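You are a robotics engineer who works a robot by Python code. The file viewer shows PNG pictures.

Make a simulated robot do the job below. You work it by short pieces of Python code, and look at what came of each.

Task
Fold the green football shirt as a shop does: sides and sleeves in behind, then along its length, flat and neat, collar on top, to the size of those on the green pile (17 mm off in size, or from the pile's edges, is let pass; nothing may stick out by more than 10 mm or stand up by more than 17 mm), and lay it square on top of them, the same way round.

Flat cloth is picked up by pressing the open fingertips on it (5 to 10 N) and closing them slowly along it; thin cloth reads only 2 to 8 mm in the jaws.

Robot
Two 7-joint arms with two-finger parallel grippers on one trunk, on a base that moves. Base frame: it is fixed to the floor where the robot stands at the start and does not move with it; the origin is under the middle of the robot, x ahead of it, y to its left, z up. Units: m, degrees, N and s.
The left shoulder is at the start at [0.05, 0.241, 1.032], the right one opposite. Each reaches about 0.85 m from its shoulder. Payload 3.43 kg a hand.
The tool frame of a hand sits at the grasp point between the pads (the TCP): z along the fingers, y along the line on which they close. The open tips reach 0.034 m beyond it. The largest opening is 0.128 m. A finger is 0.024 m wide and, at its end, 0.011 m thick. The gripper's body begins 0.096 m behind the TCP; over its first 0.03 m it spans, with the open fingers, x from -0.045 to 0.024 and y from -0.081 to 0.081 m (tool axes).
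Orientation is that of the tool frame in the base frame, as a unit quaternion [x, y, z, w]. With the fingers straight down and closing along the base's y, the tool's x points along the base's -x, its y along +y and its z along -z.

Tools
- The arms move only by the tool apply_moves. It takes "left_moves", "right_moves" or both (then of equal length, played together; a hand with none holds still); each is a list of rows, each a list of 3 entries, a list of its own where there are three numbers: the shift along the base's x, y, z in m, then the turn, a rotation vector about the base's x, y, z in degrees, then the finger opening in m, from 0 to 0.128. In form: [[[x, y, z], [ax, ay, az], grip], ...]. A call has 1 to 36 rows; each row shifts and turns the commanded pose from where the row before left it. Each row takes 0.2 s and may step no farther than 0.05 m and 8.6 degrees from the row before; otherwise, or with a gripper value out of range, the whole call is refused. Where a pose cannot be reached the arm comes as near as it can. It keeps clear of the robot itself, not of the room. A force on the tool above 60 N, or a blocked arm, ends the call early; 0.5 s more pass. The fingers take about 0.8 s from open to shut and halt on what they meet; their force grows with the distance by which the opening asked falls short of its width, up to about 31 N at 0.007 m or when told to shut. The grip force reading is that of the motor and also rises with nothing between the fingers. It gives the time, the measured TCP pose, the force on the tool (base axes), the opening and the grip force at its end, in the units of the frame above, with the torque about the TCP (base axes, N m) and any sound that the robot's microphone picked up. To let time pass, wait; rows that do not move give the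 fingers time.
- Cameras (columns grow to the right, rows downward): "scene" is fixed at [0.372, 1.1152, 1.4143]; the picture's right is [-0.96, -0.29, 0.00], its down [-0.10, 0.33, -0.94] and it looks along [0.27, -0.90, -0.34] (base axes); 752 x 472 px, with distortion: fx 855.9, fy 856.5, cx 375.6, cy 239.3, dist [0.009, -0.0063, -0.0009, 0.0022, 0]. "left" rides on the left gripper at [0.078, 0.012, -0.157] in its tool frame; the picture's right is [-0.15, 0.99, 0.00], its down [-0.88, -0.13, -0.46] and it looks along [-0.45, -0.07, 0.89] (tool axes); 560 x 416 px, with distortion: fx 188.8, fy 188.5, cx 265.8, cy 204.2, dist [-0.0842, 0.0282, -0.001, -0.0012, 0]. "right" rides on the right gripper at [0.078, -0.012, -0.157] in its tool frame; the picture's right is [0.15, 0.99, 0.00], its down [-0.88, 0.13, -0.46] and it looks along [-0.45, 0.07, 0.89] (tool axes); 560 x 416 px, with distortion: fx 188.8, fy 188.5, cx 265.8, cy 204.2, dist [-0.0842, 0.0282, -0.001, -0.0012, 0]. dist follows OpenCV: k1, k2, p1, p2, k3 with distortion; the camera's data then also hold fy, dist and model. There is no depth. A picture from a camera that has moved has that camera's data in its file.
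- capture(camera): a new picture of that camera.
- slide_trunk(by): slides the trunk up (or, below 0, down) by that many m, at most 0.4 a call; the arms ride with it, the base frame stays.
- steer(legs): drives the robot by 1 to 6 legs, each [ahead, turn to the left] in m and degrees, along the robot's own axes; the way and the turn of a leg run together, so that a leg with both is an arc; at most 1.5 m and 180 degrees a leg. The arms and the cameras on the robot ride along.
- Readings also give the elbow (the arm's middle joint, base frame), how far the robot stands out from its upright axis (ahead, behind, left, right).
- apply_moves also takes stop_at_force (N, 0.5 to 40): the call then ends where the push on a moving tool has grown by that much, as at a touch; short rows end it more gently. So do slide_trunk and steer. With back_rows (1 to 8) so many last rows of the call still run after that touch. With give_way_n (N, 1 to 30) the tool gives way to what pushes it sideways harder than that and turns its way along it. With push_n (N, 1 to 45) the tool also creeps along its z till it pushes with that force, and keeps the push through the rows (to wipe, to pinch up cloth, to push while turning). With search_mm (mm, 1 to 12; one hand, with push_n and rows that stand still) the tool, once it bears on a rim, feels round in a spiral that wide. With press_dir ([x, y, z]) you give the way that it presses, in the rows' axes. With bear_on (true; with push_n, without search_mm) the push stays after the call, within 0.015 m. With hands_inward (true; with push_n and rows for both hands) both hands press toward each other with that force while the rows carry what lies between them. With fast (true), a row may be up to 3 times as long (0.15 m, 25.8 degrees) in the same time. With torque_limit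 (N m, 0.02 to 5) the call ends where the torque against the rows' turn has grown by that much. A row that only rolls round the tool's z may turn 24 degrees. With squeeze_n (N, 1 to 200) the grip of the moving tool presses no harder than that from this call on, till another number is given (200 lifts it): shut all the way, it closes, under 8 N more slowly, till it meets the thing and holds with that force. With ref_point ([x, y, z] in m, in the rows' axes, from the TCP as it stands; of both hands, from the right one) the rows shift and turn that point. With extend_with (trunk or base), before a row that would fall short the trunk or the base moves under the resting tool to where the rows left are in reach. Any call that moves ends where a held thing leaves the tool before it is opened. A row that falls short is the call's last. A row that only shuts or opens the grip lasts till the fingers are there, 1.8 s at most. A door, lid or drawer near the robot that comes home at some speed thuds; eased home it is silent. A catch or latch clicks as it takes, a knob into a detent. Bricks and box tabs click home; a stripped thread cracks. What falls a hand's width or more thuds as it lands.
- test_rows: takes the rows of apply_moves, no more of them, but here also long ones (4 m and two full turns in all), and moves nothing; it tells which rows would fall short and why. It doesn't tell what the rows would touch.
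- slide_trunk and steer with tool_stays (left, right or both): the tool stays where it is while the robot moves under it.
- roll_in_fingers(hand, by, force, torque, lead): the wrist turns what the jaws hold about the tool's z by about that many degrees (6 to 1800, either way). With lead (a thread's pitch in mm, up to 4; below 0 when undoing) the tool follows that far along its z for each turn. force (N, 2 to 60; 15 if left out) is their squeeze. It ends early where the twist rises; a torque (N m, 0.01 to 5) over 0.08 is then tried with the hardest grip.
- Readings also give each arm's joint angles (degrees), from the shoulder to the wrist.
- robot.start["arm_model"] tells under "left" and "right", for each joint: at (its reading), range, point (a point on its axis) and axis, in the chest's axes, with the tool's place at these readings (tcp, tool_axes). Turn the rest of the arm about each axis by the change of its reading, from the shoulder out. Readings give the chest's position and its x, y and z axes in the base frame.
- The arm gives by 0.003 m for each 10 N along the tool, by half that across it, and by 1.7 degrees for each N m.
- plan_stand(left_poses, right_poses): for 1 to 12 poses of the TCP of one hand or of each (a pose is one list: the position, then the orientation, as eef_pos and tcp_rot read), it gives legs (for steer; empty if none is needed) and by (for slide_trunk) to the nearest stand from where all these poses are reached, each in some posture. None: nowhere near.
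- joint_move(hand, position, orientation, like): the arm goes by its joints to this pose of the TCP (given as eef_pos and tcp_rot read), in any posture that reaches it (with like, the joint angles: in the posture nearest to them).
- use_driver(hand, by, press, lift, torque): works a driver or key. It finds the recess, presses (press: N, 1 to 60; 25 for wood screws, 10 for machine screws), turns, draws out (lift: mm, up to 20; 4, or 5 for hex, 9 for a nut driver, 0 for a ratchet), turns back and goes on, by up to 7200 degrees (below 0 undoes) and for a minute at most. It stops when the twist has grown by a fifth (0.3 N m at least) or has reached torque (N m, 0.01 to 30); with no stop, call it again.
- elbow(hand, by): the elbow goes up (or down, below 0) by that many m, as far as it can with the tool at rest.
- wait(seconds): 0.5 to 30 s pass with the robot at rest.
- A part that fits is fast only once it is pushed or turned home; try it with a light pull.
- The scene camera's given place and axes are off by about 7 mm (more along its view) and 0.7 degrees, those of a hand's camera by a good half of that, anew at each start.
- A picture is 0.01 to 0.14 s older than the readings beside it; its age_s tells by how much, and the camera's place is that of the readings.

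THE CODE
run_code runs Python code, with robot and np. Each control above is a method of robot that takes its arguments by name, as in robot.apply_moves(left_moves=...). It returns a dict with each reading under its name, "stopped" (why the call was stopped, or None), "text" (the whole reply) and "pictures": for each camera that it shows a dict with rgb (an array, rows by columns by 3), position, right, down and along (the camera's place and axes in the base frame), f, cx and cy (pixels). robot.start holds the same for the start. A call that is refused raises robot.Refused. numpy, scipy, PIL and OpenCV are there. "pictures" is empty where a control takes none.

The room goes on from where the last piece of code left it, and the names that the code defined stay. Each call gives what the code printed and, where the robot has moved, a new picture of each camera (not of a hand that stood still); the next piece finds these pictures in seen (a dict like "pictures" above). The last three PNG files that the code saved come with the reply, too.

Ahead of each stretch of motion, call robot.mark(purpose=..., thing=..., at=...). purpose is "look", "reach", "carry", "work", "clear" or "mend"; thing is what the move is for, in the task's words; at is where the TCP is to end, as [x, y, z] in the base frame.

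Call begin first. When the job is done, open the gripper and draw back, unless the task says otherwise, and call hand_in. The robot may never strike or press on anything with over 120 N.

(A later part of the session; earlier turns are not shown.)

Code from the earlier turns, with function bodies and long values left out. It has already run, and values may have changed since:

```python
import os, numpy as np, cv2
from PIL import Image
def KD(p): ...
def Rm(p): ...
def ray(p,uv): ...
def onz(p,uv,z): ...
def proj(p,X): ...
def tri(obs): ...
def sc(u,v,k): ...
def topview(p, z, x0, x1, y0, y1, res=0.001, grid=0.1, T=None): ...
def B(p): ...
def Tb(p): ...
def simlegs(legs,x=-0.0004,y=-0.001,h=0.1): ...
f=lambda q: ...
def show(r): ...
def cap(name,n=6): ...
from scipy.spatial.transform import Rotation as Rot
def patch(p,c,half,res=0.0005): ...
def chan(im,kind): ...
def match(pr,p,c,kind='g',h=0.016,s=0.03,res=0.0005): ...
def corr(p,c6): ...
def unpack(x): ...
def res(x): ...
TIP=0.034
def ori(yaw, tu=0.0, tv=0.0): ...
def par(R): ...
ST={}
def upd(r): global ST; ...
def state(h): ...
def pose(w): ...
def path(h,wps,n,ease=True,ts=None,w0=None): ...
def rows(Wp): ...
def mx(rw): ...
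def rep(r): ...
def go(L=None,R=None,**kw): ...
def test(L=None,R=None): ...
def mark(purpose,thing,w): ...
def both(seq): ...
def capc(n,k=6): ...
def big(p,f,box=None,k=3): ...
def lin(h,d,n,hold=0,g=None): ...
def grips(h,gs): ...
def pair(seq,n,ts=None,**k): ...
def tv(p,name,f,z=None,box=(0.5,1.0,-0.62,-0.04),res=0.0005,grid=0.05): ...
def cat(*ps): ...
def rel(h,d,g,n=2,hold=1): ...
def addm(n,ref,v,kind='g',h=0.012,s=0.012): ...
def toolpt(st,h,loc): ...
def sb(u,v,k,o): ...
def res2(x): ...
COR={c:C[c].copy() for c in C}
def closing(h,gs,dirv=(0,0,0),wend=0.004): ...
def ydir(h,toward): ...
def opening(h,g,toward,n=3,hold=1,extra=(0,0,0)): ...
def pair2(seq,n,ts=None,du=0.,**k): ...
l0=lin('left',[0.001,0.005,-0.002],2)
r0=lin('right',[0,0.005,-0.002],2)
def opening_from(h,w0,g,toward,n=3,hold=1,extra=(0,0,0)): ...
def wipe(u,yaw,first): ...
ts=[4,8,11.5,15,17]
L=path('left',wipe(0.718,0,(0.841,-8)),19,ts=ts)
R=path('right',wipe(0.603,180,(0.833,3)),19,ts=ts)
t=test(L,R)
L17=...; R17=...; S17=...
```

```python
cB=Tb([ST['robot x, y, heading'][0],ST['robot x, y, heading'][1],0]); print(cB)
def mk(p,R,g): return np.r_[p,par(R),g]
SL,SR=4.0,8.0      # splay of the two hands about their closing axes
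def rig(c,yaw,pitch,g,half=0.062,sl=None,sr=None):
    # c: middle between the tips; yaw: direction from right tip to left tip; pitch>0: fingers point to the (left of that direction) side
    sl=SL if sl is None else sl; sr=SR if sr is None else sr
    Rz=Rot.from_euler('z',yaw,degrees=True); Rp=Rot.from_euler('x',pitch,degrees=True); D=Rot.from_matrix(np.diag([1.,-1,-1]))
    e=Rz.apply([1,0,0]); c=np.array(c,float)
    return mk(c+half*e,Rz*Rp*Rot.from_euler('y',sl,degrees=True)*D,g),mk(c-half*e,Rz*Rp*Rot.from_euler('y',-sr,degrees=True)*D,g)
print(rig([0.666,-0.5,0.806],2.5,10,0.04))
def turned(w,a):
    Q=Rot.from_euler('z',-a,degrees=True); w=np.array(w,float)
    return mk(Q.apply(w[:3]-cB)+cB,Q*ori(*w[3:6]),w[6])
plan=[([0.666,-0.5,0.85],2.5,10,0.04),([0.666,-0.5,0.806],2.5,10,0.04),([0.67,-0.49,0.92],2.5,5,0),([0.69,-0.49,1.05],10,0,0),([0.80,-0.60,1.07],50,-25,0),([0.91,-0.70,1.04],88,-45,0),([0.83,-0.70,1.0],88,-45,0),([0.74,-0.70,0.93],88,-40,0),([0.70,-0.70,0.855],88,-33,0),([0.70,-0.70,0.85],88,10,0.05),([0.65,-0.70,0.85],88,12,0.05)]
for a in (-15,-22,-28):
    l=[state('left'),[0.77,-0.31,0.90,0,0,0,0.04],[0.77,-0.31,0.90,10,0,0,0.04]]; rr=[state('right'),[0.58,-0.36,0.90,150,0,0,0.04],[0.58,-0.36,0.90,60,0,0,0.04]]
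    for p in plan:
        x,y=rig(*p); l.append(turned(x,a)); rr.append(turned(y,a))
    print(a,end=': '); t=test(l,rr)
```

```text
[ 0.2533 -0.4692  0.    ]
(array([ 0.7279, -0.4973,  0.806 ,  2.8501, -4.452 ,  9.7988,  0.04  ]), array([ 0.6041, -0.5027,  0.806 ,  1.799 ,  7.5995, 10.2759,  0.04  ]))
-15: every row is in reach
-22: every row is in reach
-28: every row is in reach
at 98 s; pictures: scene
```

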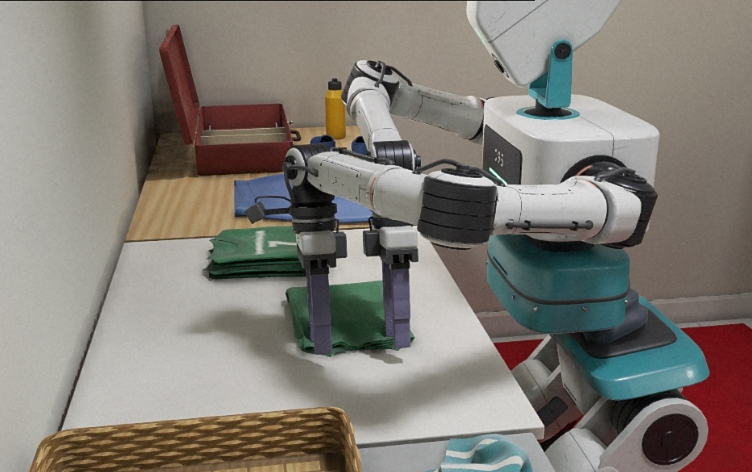

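```python
G3=0.042
L=path('left',[[0.72,-0.289,0.845,1,0,11,0.055],[0.752,-0.293,0.89,10,0,6,G3],[0.765,-0.295,0.90,18,-2,6,G3]],15,ts=[3,9,14])
R=path('right',[[0.601,-0.290,0.845,177,0,11,0.055],[0.583,-0.325,0.89,137,0,7,G3],[0.580,-0.345,0.90,98,2,6,G3]],15,ts=[3,9,14])
print(mx(rows(L)),mx(rows(R)))
if mx(rows(R))[1]>8.5:
    L=path('left',[[0.72,-0.289,0.845,1,0,11,0.055],[0.752,-0.293,0.89,10,0,6,G3],[0.765,-0.295,0.90,18,-2,6,G3]],18,ts=[3,9,14])
    R=path('right',[[0.601,-0.290,0.845,177,0,11,0.055],[0.583,-0.325,0.89,137,0,7,G3],[0.580,-0.345,0.90,98,2,6,G3]],18,ts=[3,9,14]); print(mx(rows(R)))
t=test(L,R)
if 'every row' in t['text']:
    mark('reach','fold of the green football shirt',[0.728,-0.497,0.81,2.5,-4,10,G3])
    r=go(L,R)
    r=upd(robot.steer(legs=[[0,-20]])); rep(r)
    S18,L18,R18=cap('scene'),cap('left'),cap('right')
    big(S18,'a.png',(260,250,440,380),7)
    print(Tb(R18['position']),Tb(L18['position']))
    tv(R18,'right','b.png',z=0.812,box=(0.53,0.83,-0.58,-0.24),res=0.0003,grid=0.02); tv(L18,'left','c.png',z=0.812,box=(0.53,0.83,-0.58,-0.24),res=0.0003,grid=0.02)
```

```text
(np.float64(0.0123), np.float64(2.29)) (np.float64(0.0131), np.float64(9.38))
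(np.float64(0.0105), np.float64(7.57))
every row is in reach
stopped None t 105.0 base [0.4295, -0.3159, 25.2] chest z 1.0325
  left [ 0.7653 -0.2954  0.8997] [18.  -1.8  6.1] F [-1.3  0.5 -1.6] w 0.0413 gf 0.1 q [109.6, 27.0, -95.7, 77.7, 103.8, -102.7, -111.7] elb [ 0.57 -0.11  1.13]
  right [ 0.5806 -0.3455  0.8998] [97.9  2.1  5.9] F [-1.5  0.1 -0.3] w 0.0411 gf 0.0 q [132.5, -5.1, -104.9, 92.1, -48.1, 68.2, -12.2] elb [ 0.53 -0.66  1.24]
  >> ["left joints allow a turn about the tool's z of: [60.0, -300.0]", "right joints allow a turn about the tool's z of: [130.0, -170.0]"]
stopped None t 106.5 base [0.4251, -0.3175, 5.2] chest z 1.0325
  left [ 0.7938 -0.4798  0.8995] [-2.1  0.4  6.4] F [-0.5  1.2 -1.4] w 0.0413 gf 0.1 q [109.6, 27.0, -95.7, 77.7, 103.8, -102.8, -111.7] elb [ 0.68 -0.24  1.13]
  right [ 0.6027 -0.4646  0.8997] [78.   4.   4.9] F [-0.9 -0.  -0.6] w 0.0411 gf 0.1 q [132.5, -5.1, -104.8, 92.2, -48.1, 68.2, -12.3] elb [ 0.45 -0.75  1.24]
[ 0.5929 -0.4017  1.0973] [ 0.8694 -0.5155  1.0888]
at 107 s; pictures: scene, right, left, a.png, b.png, c.png
```

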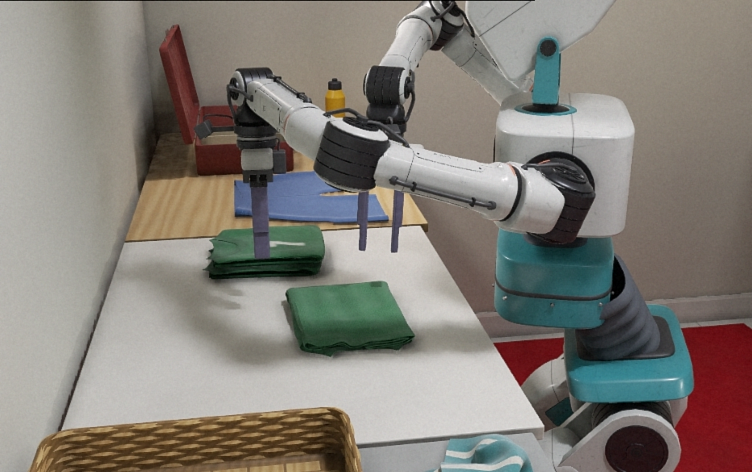

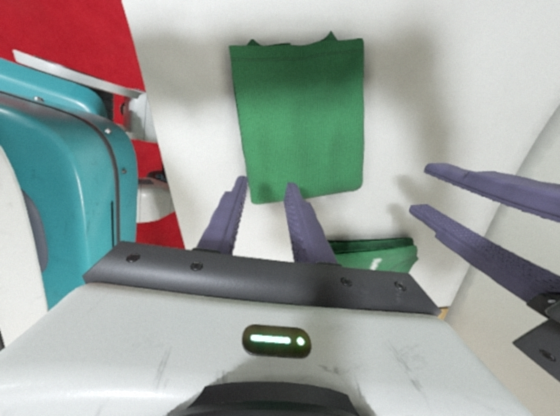

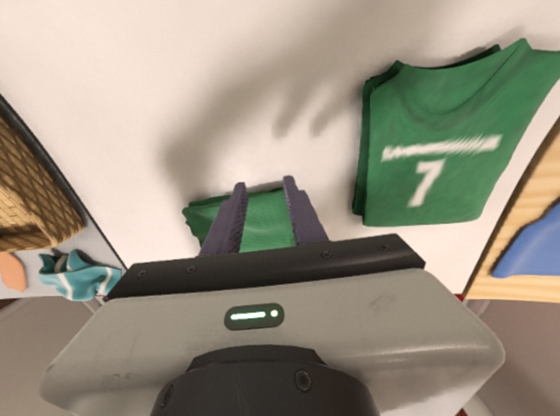

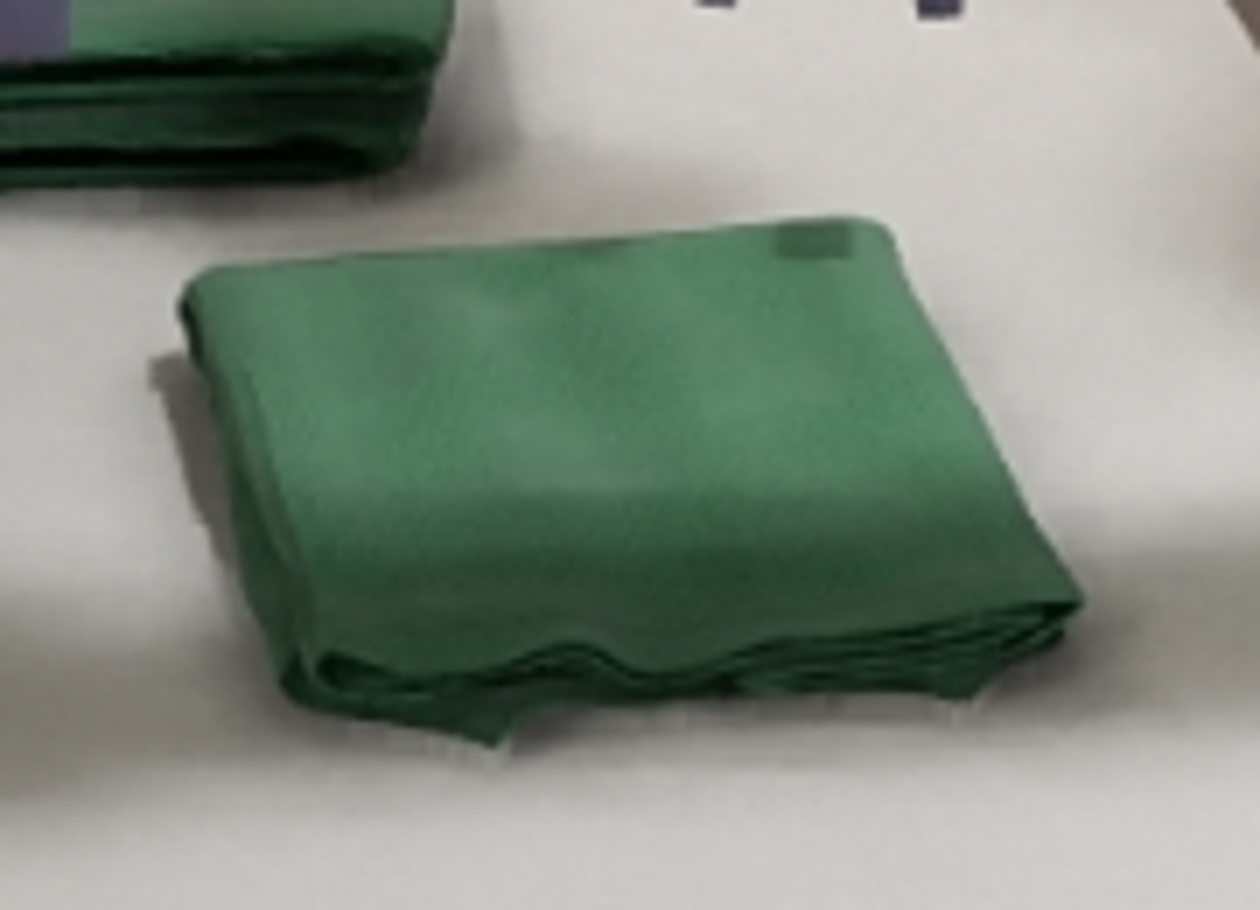

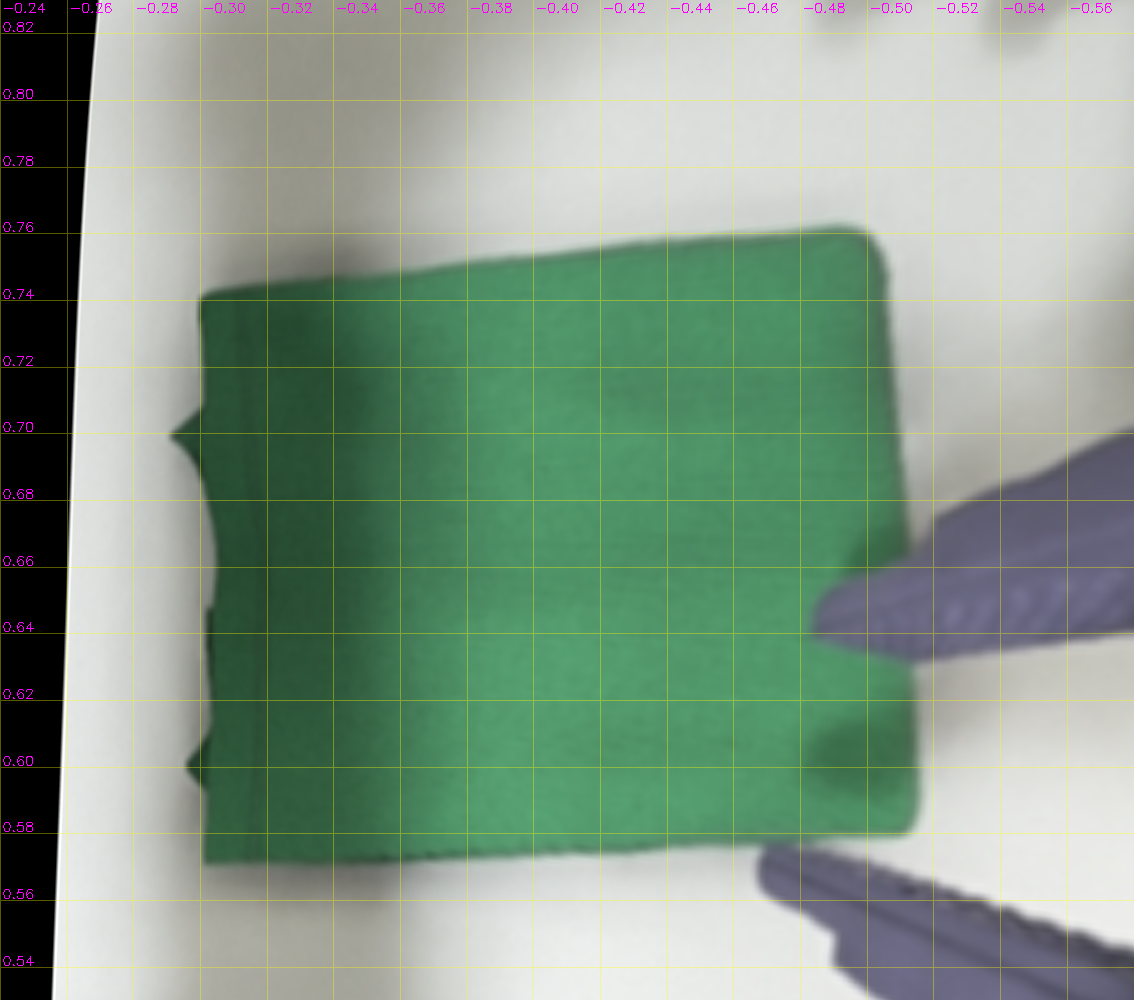

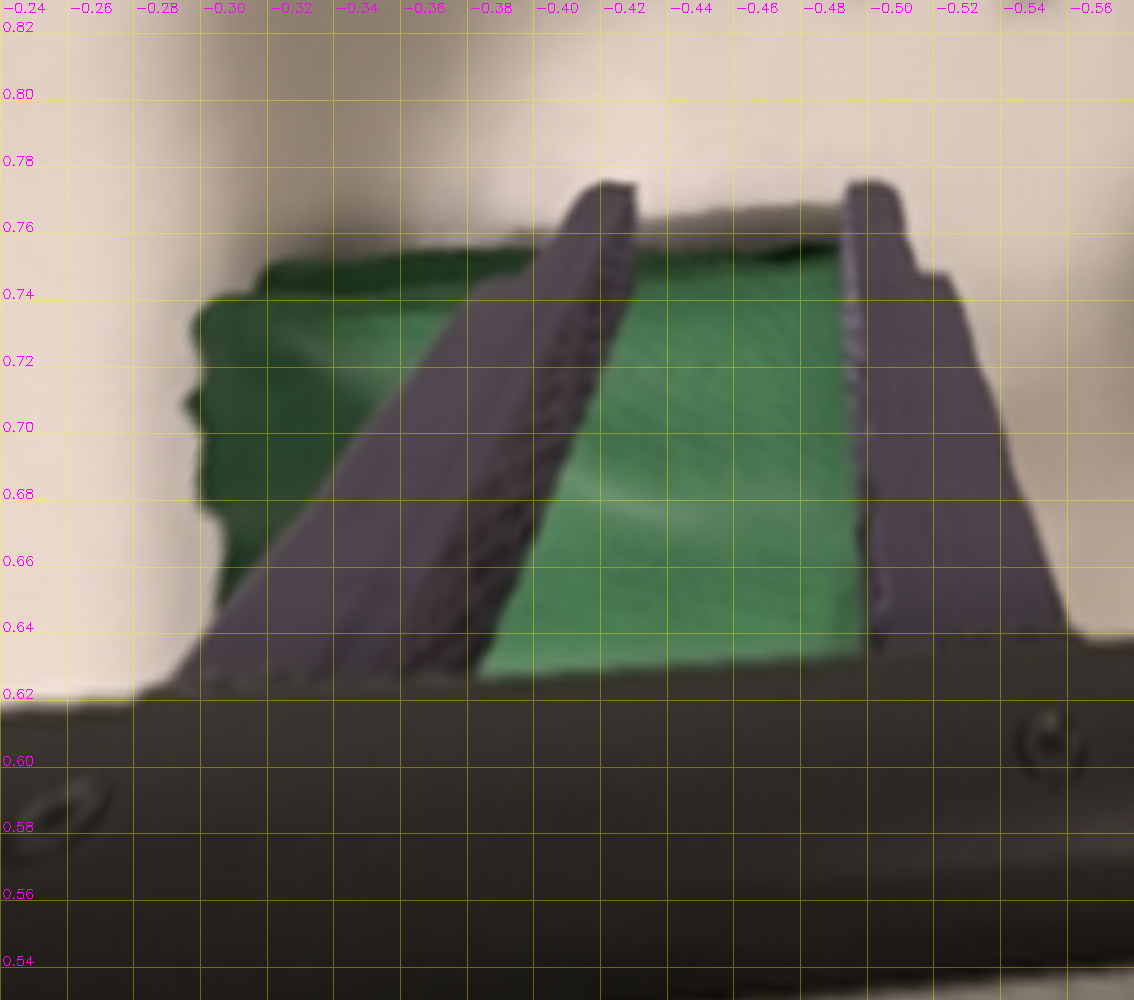

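```python
G4=0.028; YW=3.7; PT=25
cP=np.array([0.668,-0.4973,0.8128])
az=Rot.from_euler('z',YW,degrees=True).apply([0,np.sin(np.radians(PT)),-np.cos(np.radians(PT))])
hl,hr=rig(cP-0.028*az,YW,PT,G4)
ml,mr=rig(cP-0.065*az,YW,PT-4,0.03,half=0.078)
mr[3]=14
L=path('left',[ml,hl],16,ts=[0.72,1]); R=path('right',[mr,hr],16,ts=[0.72,1]); print(mx(rows(L)),mx(rows(R)),hl,hr)
if mx(rows(R))[1]>8.5:
    L=path('left',[ml,hl],18,ts=[0.72,1]); R=path('right',[mr,hr],18,ts=[0.72,1]); print(mx(rows(R)))
# clearance between the right hand's camera and the left hand's body along the way
def clear(L,R):
    best=9
    for a,b in zip(L,R):
        Ra,Rb=ori(*a[3:6]),ori(*b[3:6])
        def box(R_,w,lo,hi,n=5):
            g=np.stack(np.meshgrid(*[np.linspace(lo[i],hi[i],n) for i in range(3)]),-1).reshape(-1,3); g[:,2]-=TIP
            return w[:3]+R_.apply(g)
        def hand(R_,w): return np.vstack([box(R_,w,(-0.03,-0.085,-0.145),(0.027,0.085,-0.096),9),box(R_,w,(-0.047,-0.035,-0.15),(0,0.035,-0.096)),box(R_,w,(-0.04,-0.04,-0.28),(0.04,0.04,-0.145),7),box(R_,w,(0.06,-0.03,-0.19),(0.105,0.03,-0.145))])
        from scipy.spatial import cKDTree
        best=min(best,cKDTree(hand(Ra,a)).query(hand(Rb,b))[0].min())
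    return best
print('clearance',clear(L,R))
t=test(L,R)
if 'every row' in t['text'] and clear(L,R)>0.01:
    mark('reach','fold of the green football shirt',rig(cP,YW,PT,G4)[0])
    r=go(L,R)
    S19,L19,R19=cap('scene'),cap('left'),cap('right')
    big(S19,'a.png',(220,80,460,380),4); big(L19,'b.png',(130,110,380,270),5); big(R19,'c.png',(130,110,380,270),5)
```

```text
(np.float64(0.0116), np.float64(2.04)) (np.float64(0.0132), np.float64(8.27)) [ 0.7306 -0.5051  0.8382  4.5871 -5.7316 24.6398  0.028 ] [ 0.6069 -0.5131  0.8382  1.9237  6.6384 25.3143  0.028 ]
clearance 0.011994200626124453
every row is in reach
stopped None t 110.4 base [0.4251, -0.3176, 5.1] chest z 1.0322
  left [ 0.7302 -0.5057  0.8383] [ 4.7 -5.7 24.8] F [-0.9  1.2  0.9] w 0.0273 gf 0.1 q [108.9, 8.5, -111.1, 70.3, 113.7, -105.6, -99.2] elb [ 0.67 -0.33  1.13]
  right [ 0.607  -0.5135  0.838 ] [ 2.1  6.5 25. ] F [-1.3  1.9 -1.1] w 0.0291 gf 0.1 q [133.0, 11.0, -125.2, 112.0, -38.0, 33.5, 43.1] elb [ 0.42 -0.83  1.23]
  >> ["left joints allow a turn about the tool's z of: [70.0, -280.0]", "right joints allow a turn about the tool's z of: [180.0, -240.0]"]
at 110 s; pictures: scene, right, left, a.png, b.png, c.png
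```

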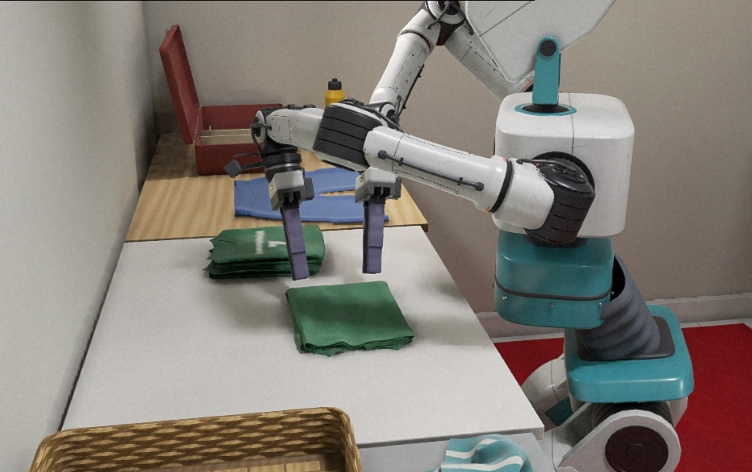

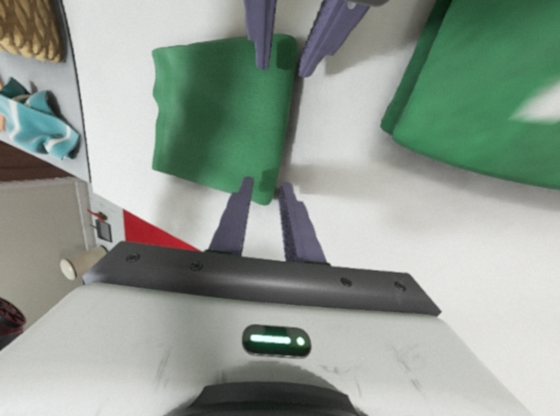

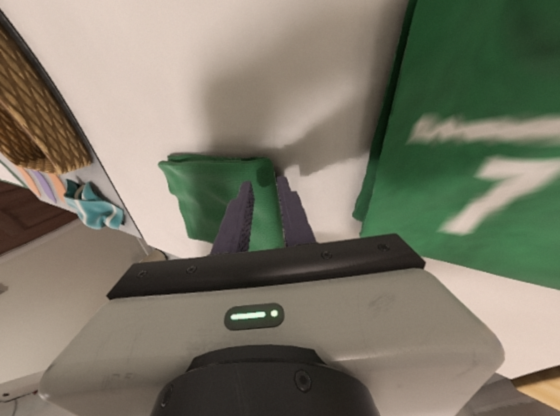

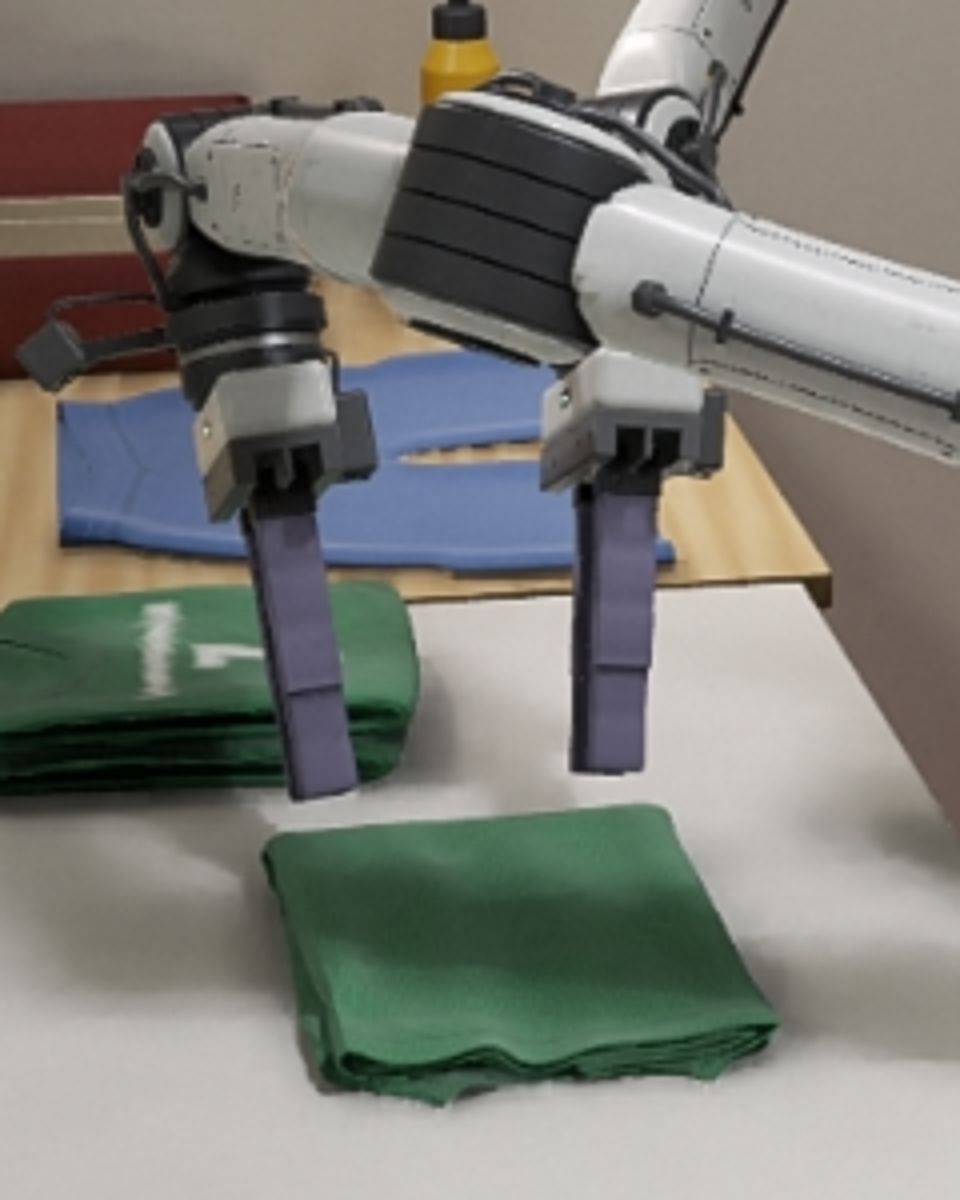

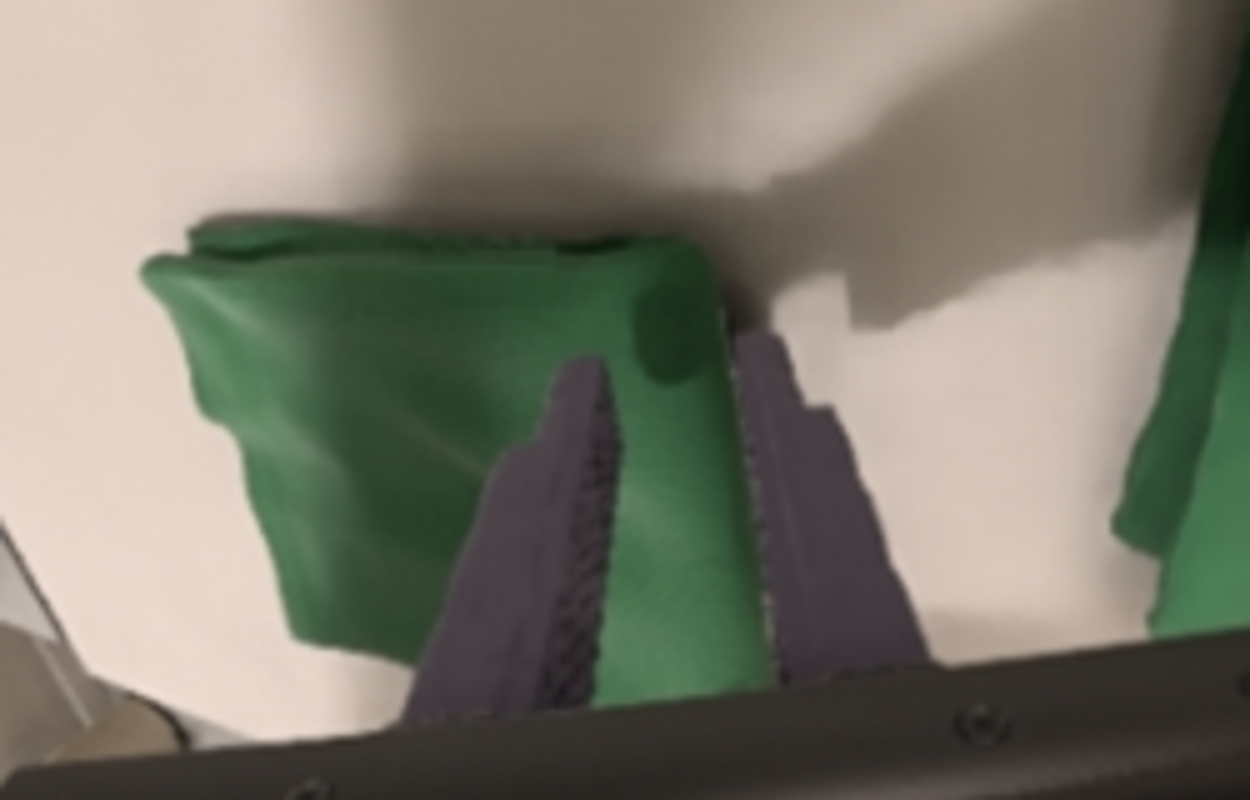

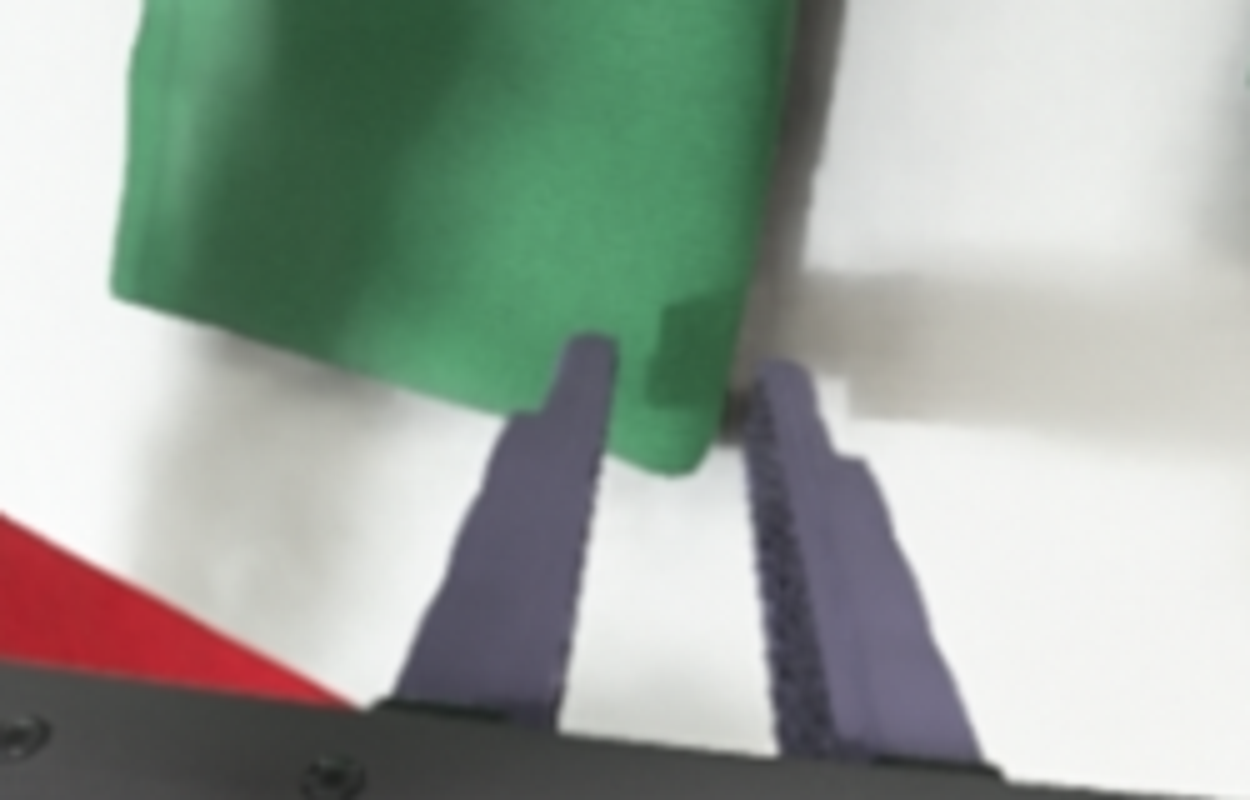

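```python
def greenmask(rgb):
    f=rgb.astype(np.float32)+3
    return np.log(f[...,1])-0.5*(np.log(f[...,0])+np.log(f[...,2]))
def tangent(p,name,u,z=0.812,vr=(-0.56,-0.46)):
    q=corr(p,COR[name]); vs=np.arange(vr[1],vr[0],-0.0002)
    uv=proj(q,B(np.c_[np.full(len(vs),u),vs,np.full(len(vs),z)])).astype(np.float32)
    g=cv2.remap(greenmask(q['rgb']),uv[:,0][None],uv[:,1][None],cv2.INTER_LINEAR)[0]
    rr=cv2.remap(q['rgb'].astype(np.float32),uv[:,0][None],uv[:,1][None],cv2.INTER_LINEAR)[0]
    i=np.where(g>0.22)[0]
    if len(i)==0: return None
    c=Tb(q['position']); return c,np.array([u,vs[i.max()],z])
import matplotlib; matplotlib.use('Agg') if False else None
```

```text
Traceback (most recent call last):
  File "code45", line 13, in <module>
    import matplotlib; matplotlib.use('Agg') if False else None
    ^^^^^^^^^^^^^^^^^
ModuleNotFoundError: No module named 'matplotlib'
at 110 s; pictures: none, as the robot has not moved
```

```python
im=np.full((620,1560,3),255,np.uint8)
cols={'R18':(255,0,0),'L17':(0,150,0),'R17':(0,200,200),'L19':(0,0,255),'R19':(200,0,200),'S':(0,0,0),'L15':(150,150,0)}
for k,u in enumerate((0.615,0.668,0.715)):
    ox=k*520; f=lambda v,z:(int(ox+(-0.475-v)*9000),int(580-(z-0.8)*9000))
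    sub=im[:,ox:ox+520]
    f=lambda v,z:(int((-0.475-v)*9000),int(580-(z-0.8)*9000))
    sub=np.ascontiguousarray(sub)
    for v in np.arange(-0.48,-0.535,-0.01): cv2.line(sub,f(v,0.79),f(v,0.87),(220,220,220),1); cv2.putText(sub,'%.2f'%v,(f(v,0.8)[0]-20,605),0,0.45,(0,0,0),1)
    for z in np.arange(0.8,0.87,0.01): cv2.line(sub,f(-0.475,z),f(-0.535,z),(220,220,220) if z>0.801 else (0,0,0),1)
    for nm,p,cn in (('R18',R18,'right'),('L17',L17,'left'),('R17',R17,'right'),('L19',L19,'left'),('R19',R19,'right'),('S',S18,'scene')):
        t=tangent(p,cn,u,vr=(-0.555,-0.46))
        if t is None: continue
        c,x=t; d=(x-c); d=d/abs(d[2]); a=x-d*0.06; b=x+d*0.02
        print(u,nm,round(x[1],4),round(np.degrees(np.arctan2(-d[1],1)),1))
        cv2.line(sub,f(a[1],a[2]),f(b[1],b[2]),cols[nm],2)
    im[:,ox:ox+520]=sub
Image.fromarray(im).save('a.png')
```

```text
0.615 R18 -0.5136 21.7
0.615 L17 -0.5158 41.4
0.615 R17 -0.518 43.4
0.615 L19 -0.512 -22.2
0.615 R19 -0.5126 -18.5
0.615 S -0.5284 66.3
0.668 R18 -0.5114 21.3
0.668 L17 -0.5134 41.0
0.668 R17 -0.5152 42.9
0.668 L19 -0.511 -22.5
0.668 R19 -0.511 -18.9
0.668 S -0.5262 66.3
0.715 R18 -0.5066 20.4
0.715 L17 -0.5094 40.4
0.715 R17 -0.5122 42.4
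0.715 L19 -0.5074 -23.4
0.715 R19 -0.5068 -19.9
0.715 S -0.5256 66.3
at 110 s; pictures: a.png
```

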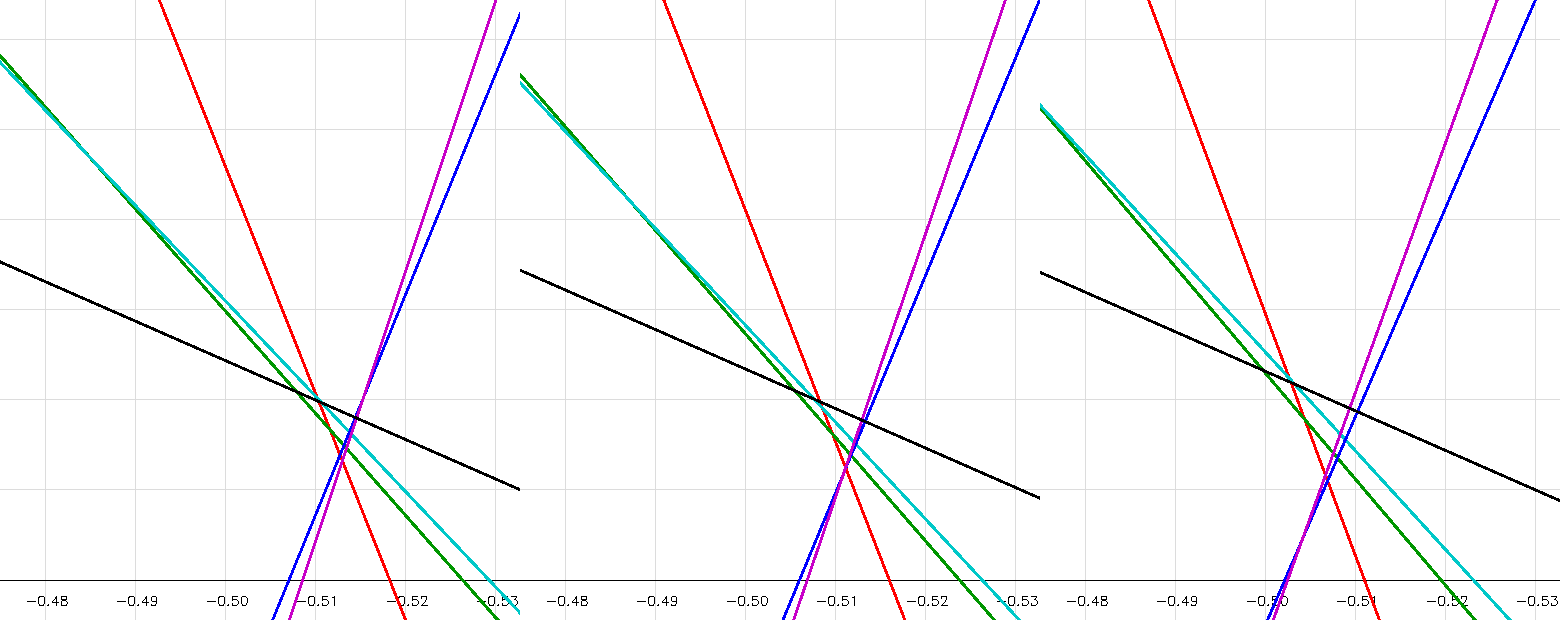

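```python
G4=0.025; YW=3.3
Rz=Rot.from_euler('z',YW,degrees=True); s_,c_=np.sin(np.radians(PT)),np.cos(np.radians(PT))
yin=Rz.apply([0,c_,s_])                       # closing line, from the outer to the inner finger
corner=np.array([0.668,-0.5068,0.8068])       # middle between the two outer fingers' inner corners
def st(g,adv=0.,cmd=None,back=0.):
    l,r_=rig(corner+yin*(g/2+adv)-back*az+np.array([0,-back*0.15,0]),YW,PT,g if cmd is None else cmd); r_[2]+=0.0006; l[2]-=0.0006
    return l,r_
a=st(G4,back=0.010); b=st(G4)
L=path('left',[a[0],b[0]],6,ts=[0.55,1]); R=path('right',[a[1],b[1]],6,ts=[0.55,1])
mark('reach','fold of the green football shirt',b[0])
r=go(L,R)
L20,R20=cap('left'),cap('right'); big(L20,'b.png',(180,120,340,240),8); big(R20,'c.png',(180,10,360,240),5)
```

```text
stopped None t 112.2 base [0.4251, -0.3176, 5.1] chest z 1.0323
  left [ 0.7298 -0.4917  0.8113] [ 4.2 -5.5 24.8] F [-0.7  1.1  1.3] w 0.0242 gf 0.2 q [107.5, 11.0, -113.1, 74.6, 112.3, -102.0, -98.4] elb [ 0.67 -0.32  1.12]
  right [ 0.6048 -0.4998  0.8131] [ 1.3  6.8 25.4] F [-0.6  2.2  1.5] w 0.0252 gf 0.1 q [131.7, 7.2, -127.2, 112.8, -39.4, 27.8, 45.7] elb [ 0.43 -0.82  1.23]
  >> ["left joints allow a turn about the tool's z of: [70.0, -280.0]", "right joints allow a turn about the tool's z of: [190.0, -240.0]"]
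at 112 s; pictures: scene, right, left, b.png, c.png
```

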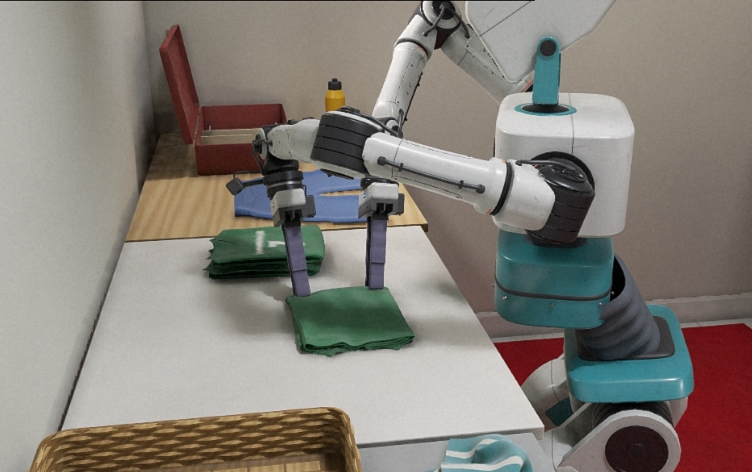

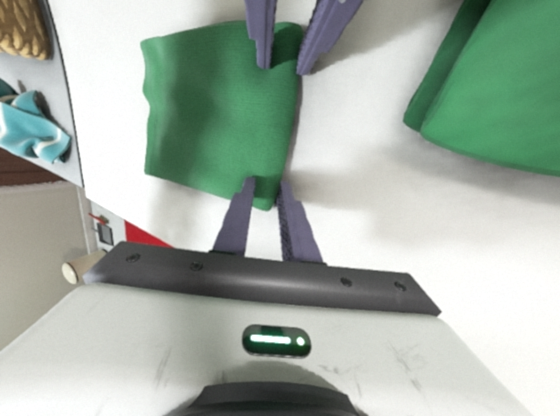

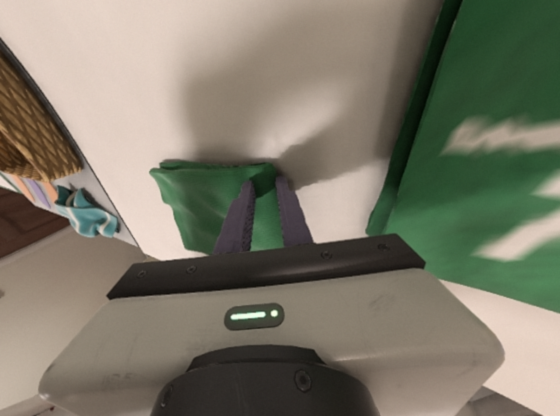

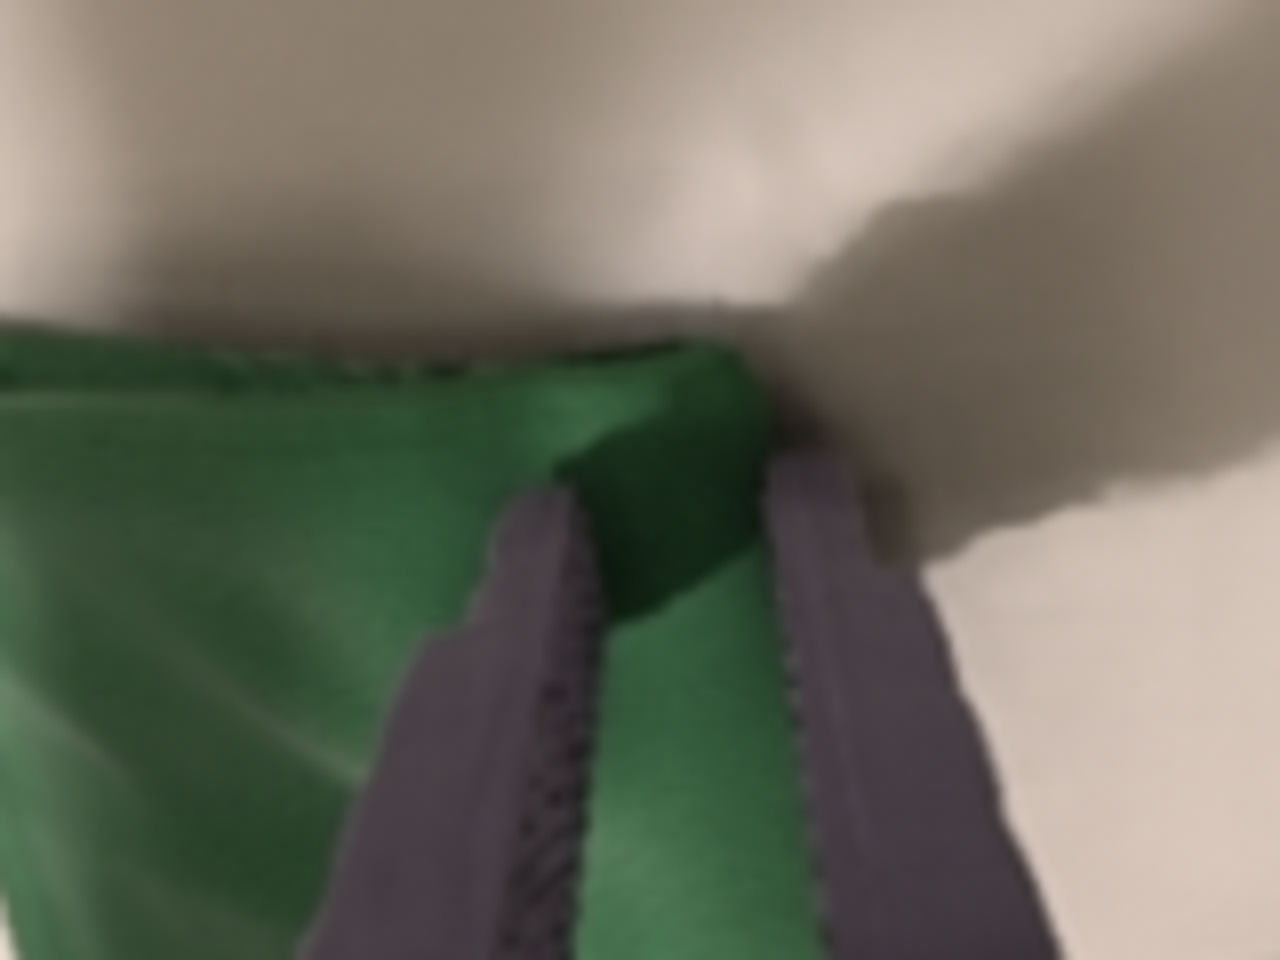

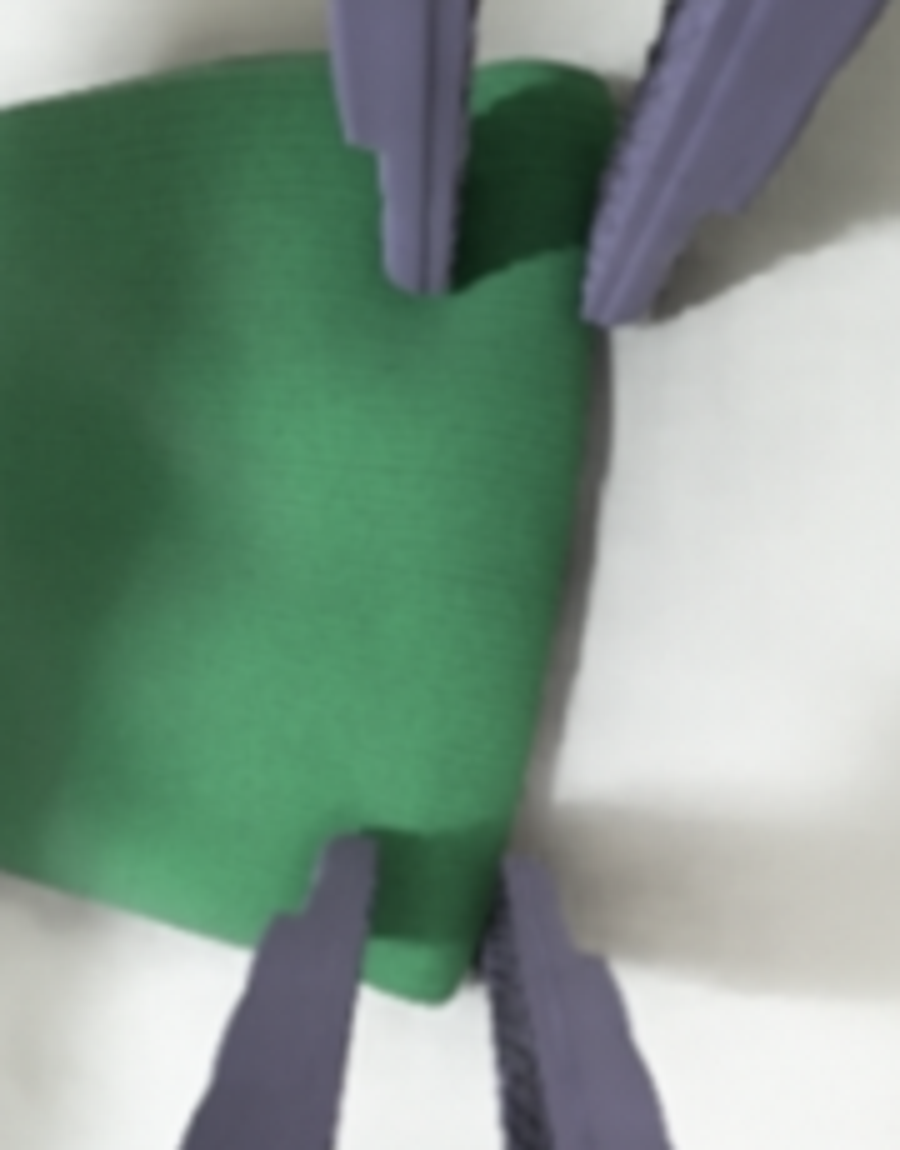

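```python
def closefold(h,steps):
    w0=state(h); out=[w0]
    for cmd,dy,dz in steps:
        w=w0.copy(); w[6]=cmd; w[:3]+=Rz.apply([0,dy,dz]); out.append(w)
    return np.array(out)
steps=[(0.021,-0.0002,-0.0003),(0.017,-0.0012,-0.0011),(0.013,-0.0022,-0.0019),(0.0,-0.003,-0.0026),(0.0,-0.003,-0.003),(0.0,-0.003,-0.003)]
mark('work','fold of the green football shirt',state('left'))
r=go(closefold('left',steps),closefold('right',steps))
L21,R21,S21=cap('left'),cap('right'),cap('scene'); big(S21,'a.png',(260,250,440,380),7); big(L21,'b.png',(180,120,340,240),8); big(R21,'c.png',(130,10,360,240),5)
```

```text
stopped None t 114.0 base [0.4251, -0.3176, 5.1] chest z 1.0323
  left [ 0.7295 -0.4954  0.8093] [ 4.3 -5.5 24.9] F [-0.2  1.1  1.5] w 0.0 gf 23.9 q [107.0, 10.3, -113.0, 73.8, 112.1, -102.0, -98.4] elb [ 0.67 -0.33  1.12]
  right [ 0.6056 -0.5018  0.8112] [ 1.3  7.1 25.6] F [-1.2  1.6  4.8] w 0.0062 gf 8.1 q [131.4, 7.5, -127.6, 113.0, -39.7, 27.2, 45.4] elb [ 0.43 -0.82  1.23]
  >> ["left joints allow a turn about the tool's z of: [70.0, -280.0]", "right joints allow a turn about the tool's z of: [190.0, -240.0]"]
at 114 s; pictures: scene, right, left, a.png, b.png, c.png
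```

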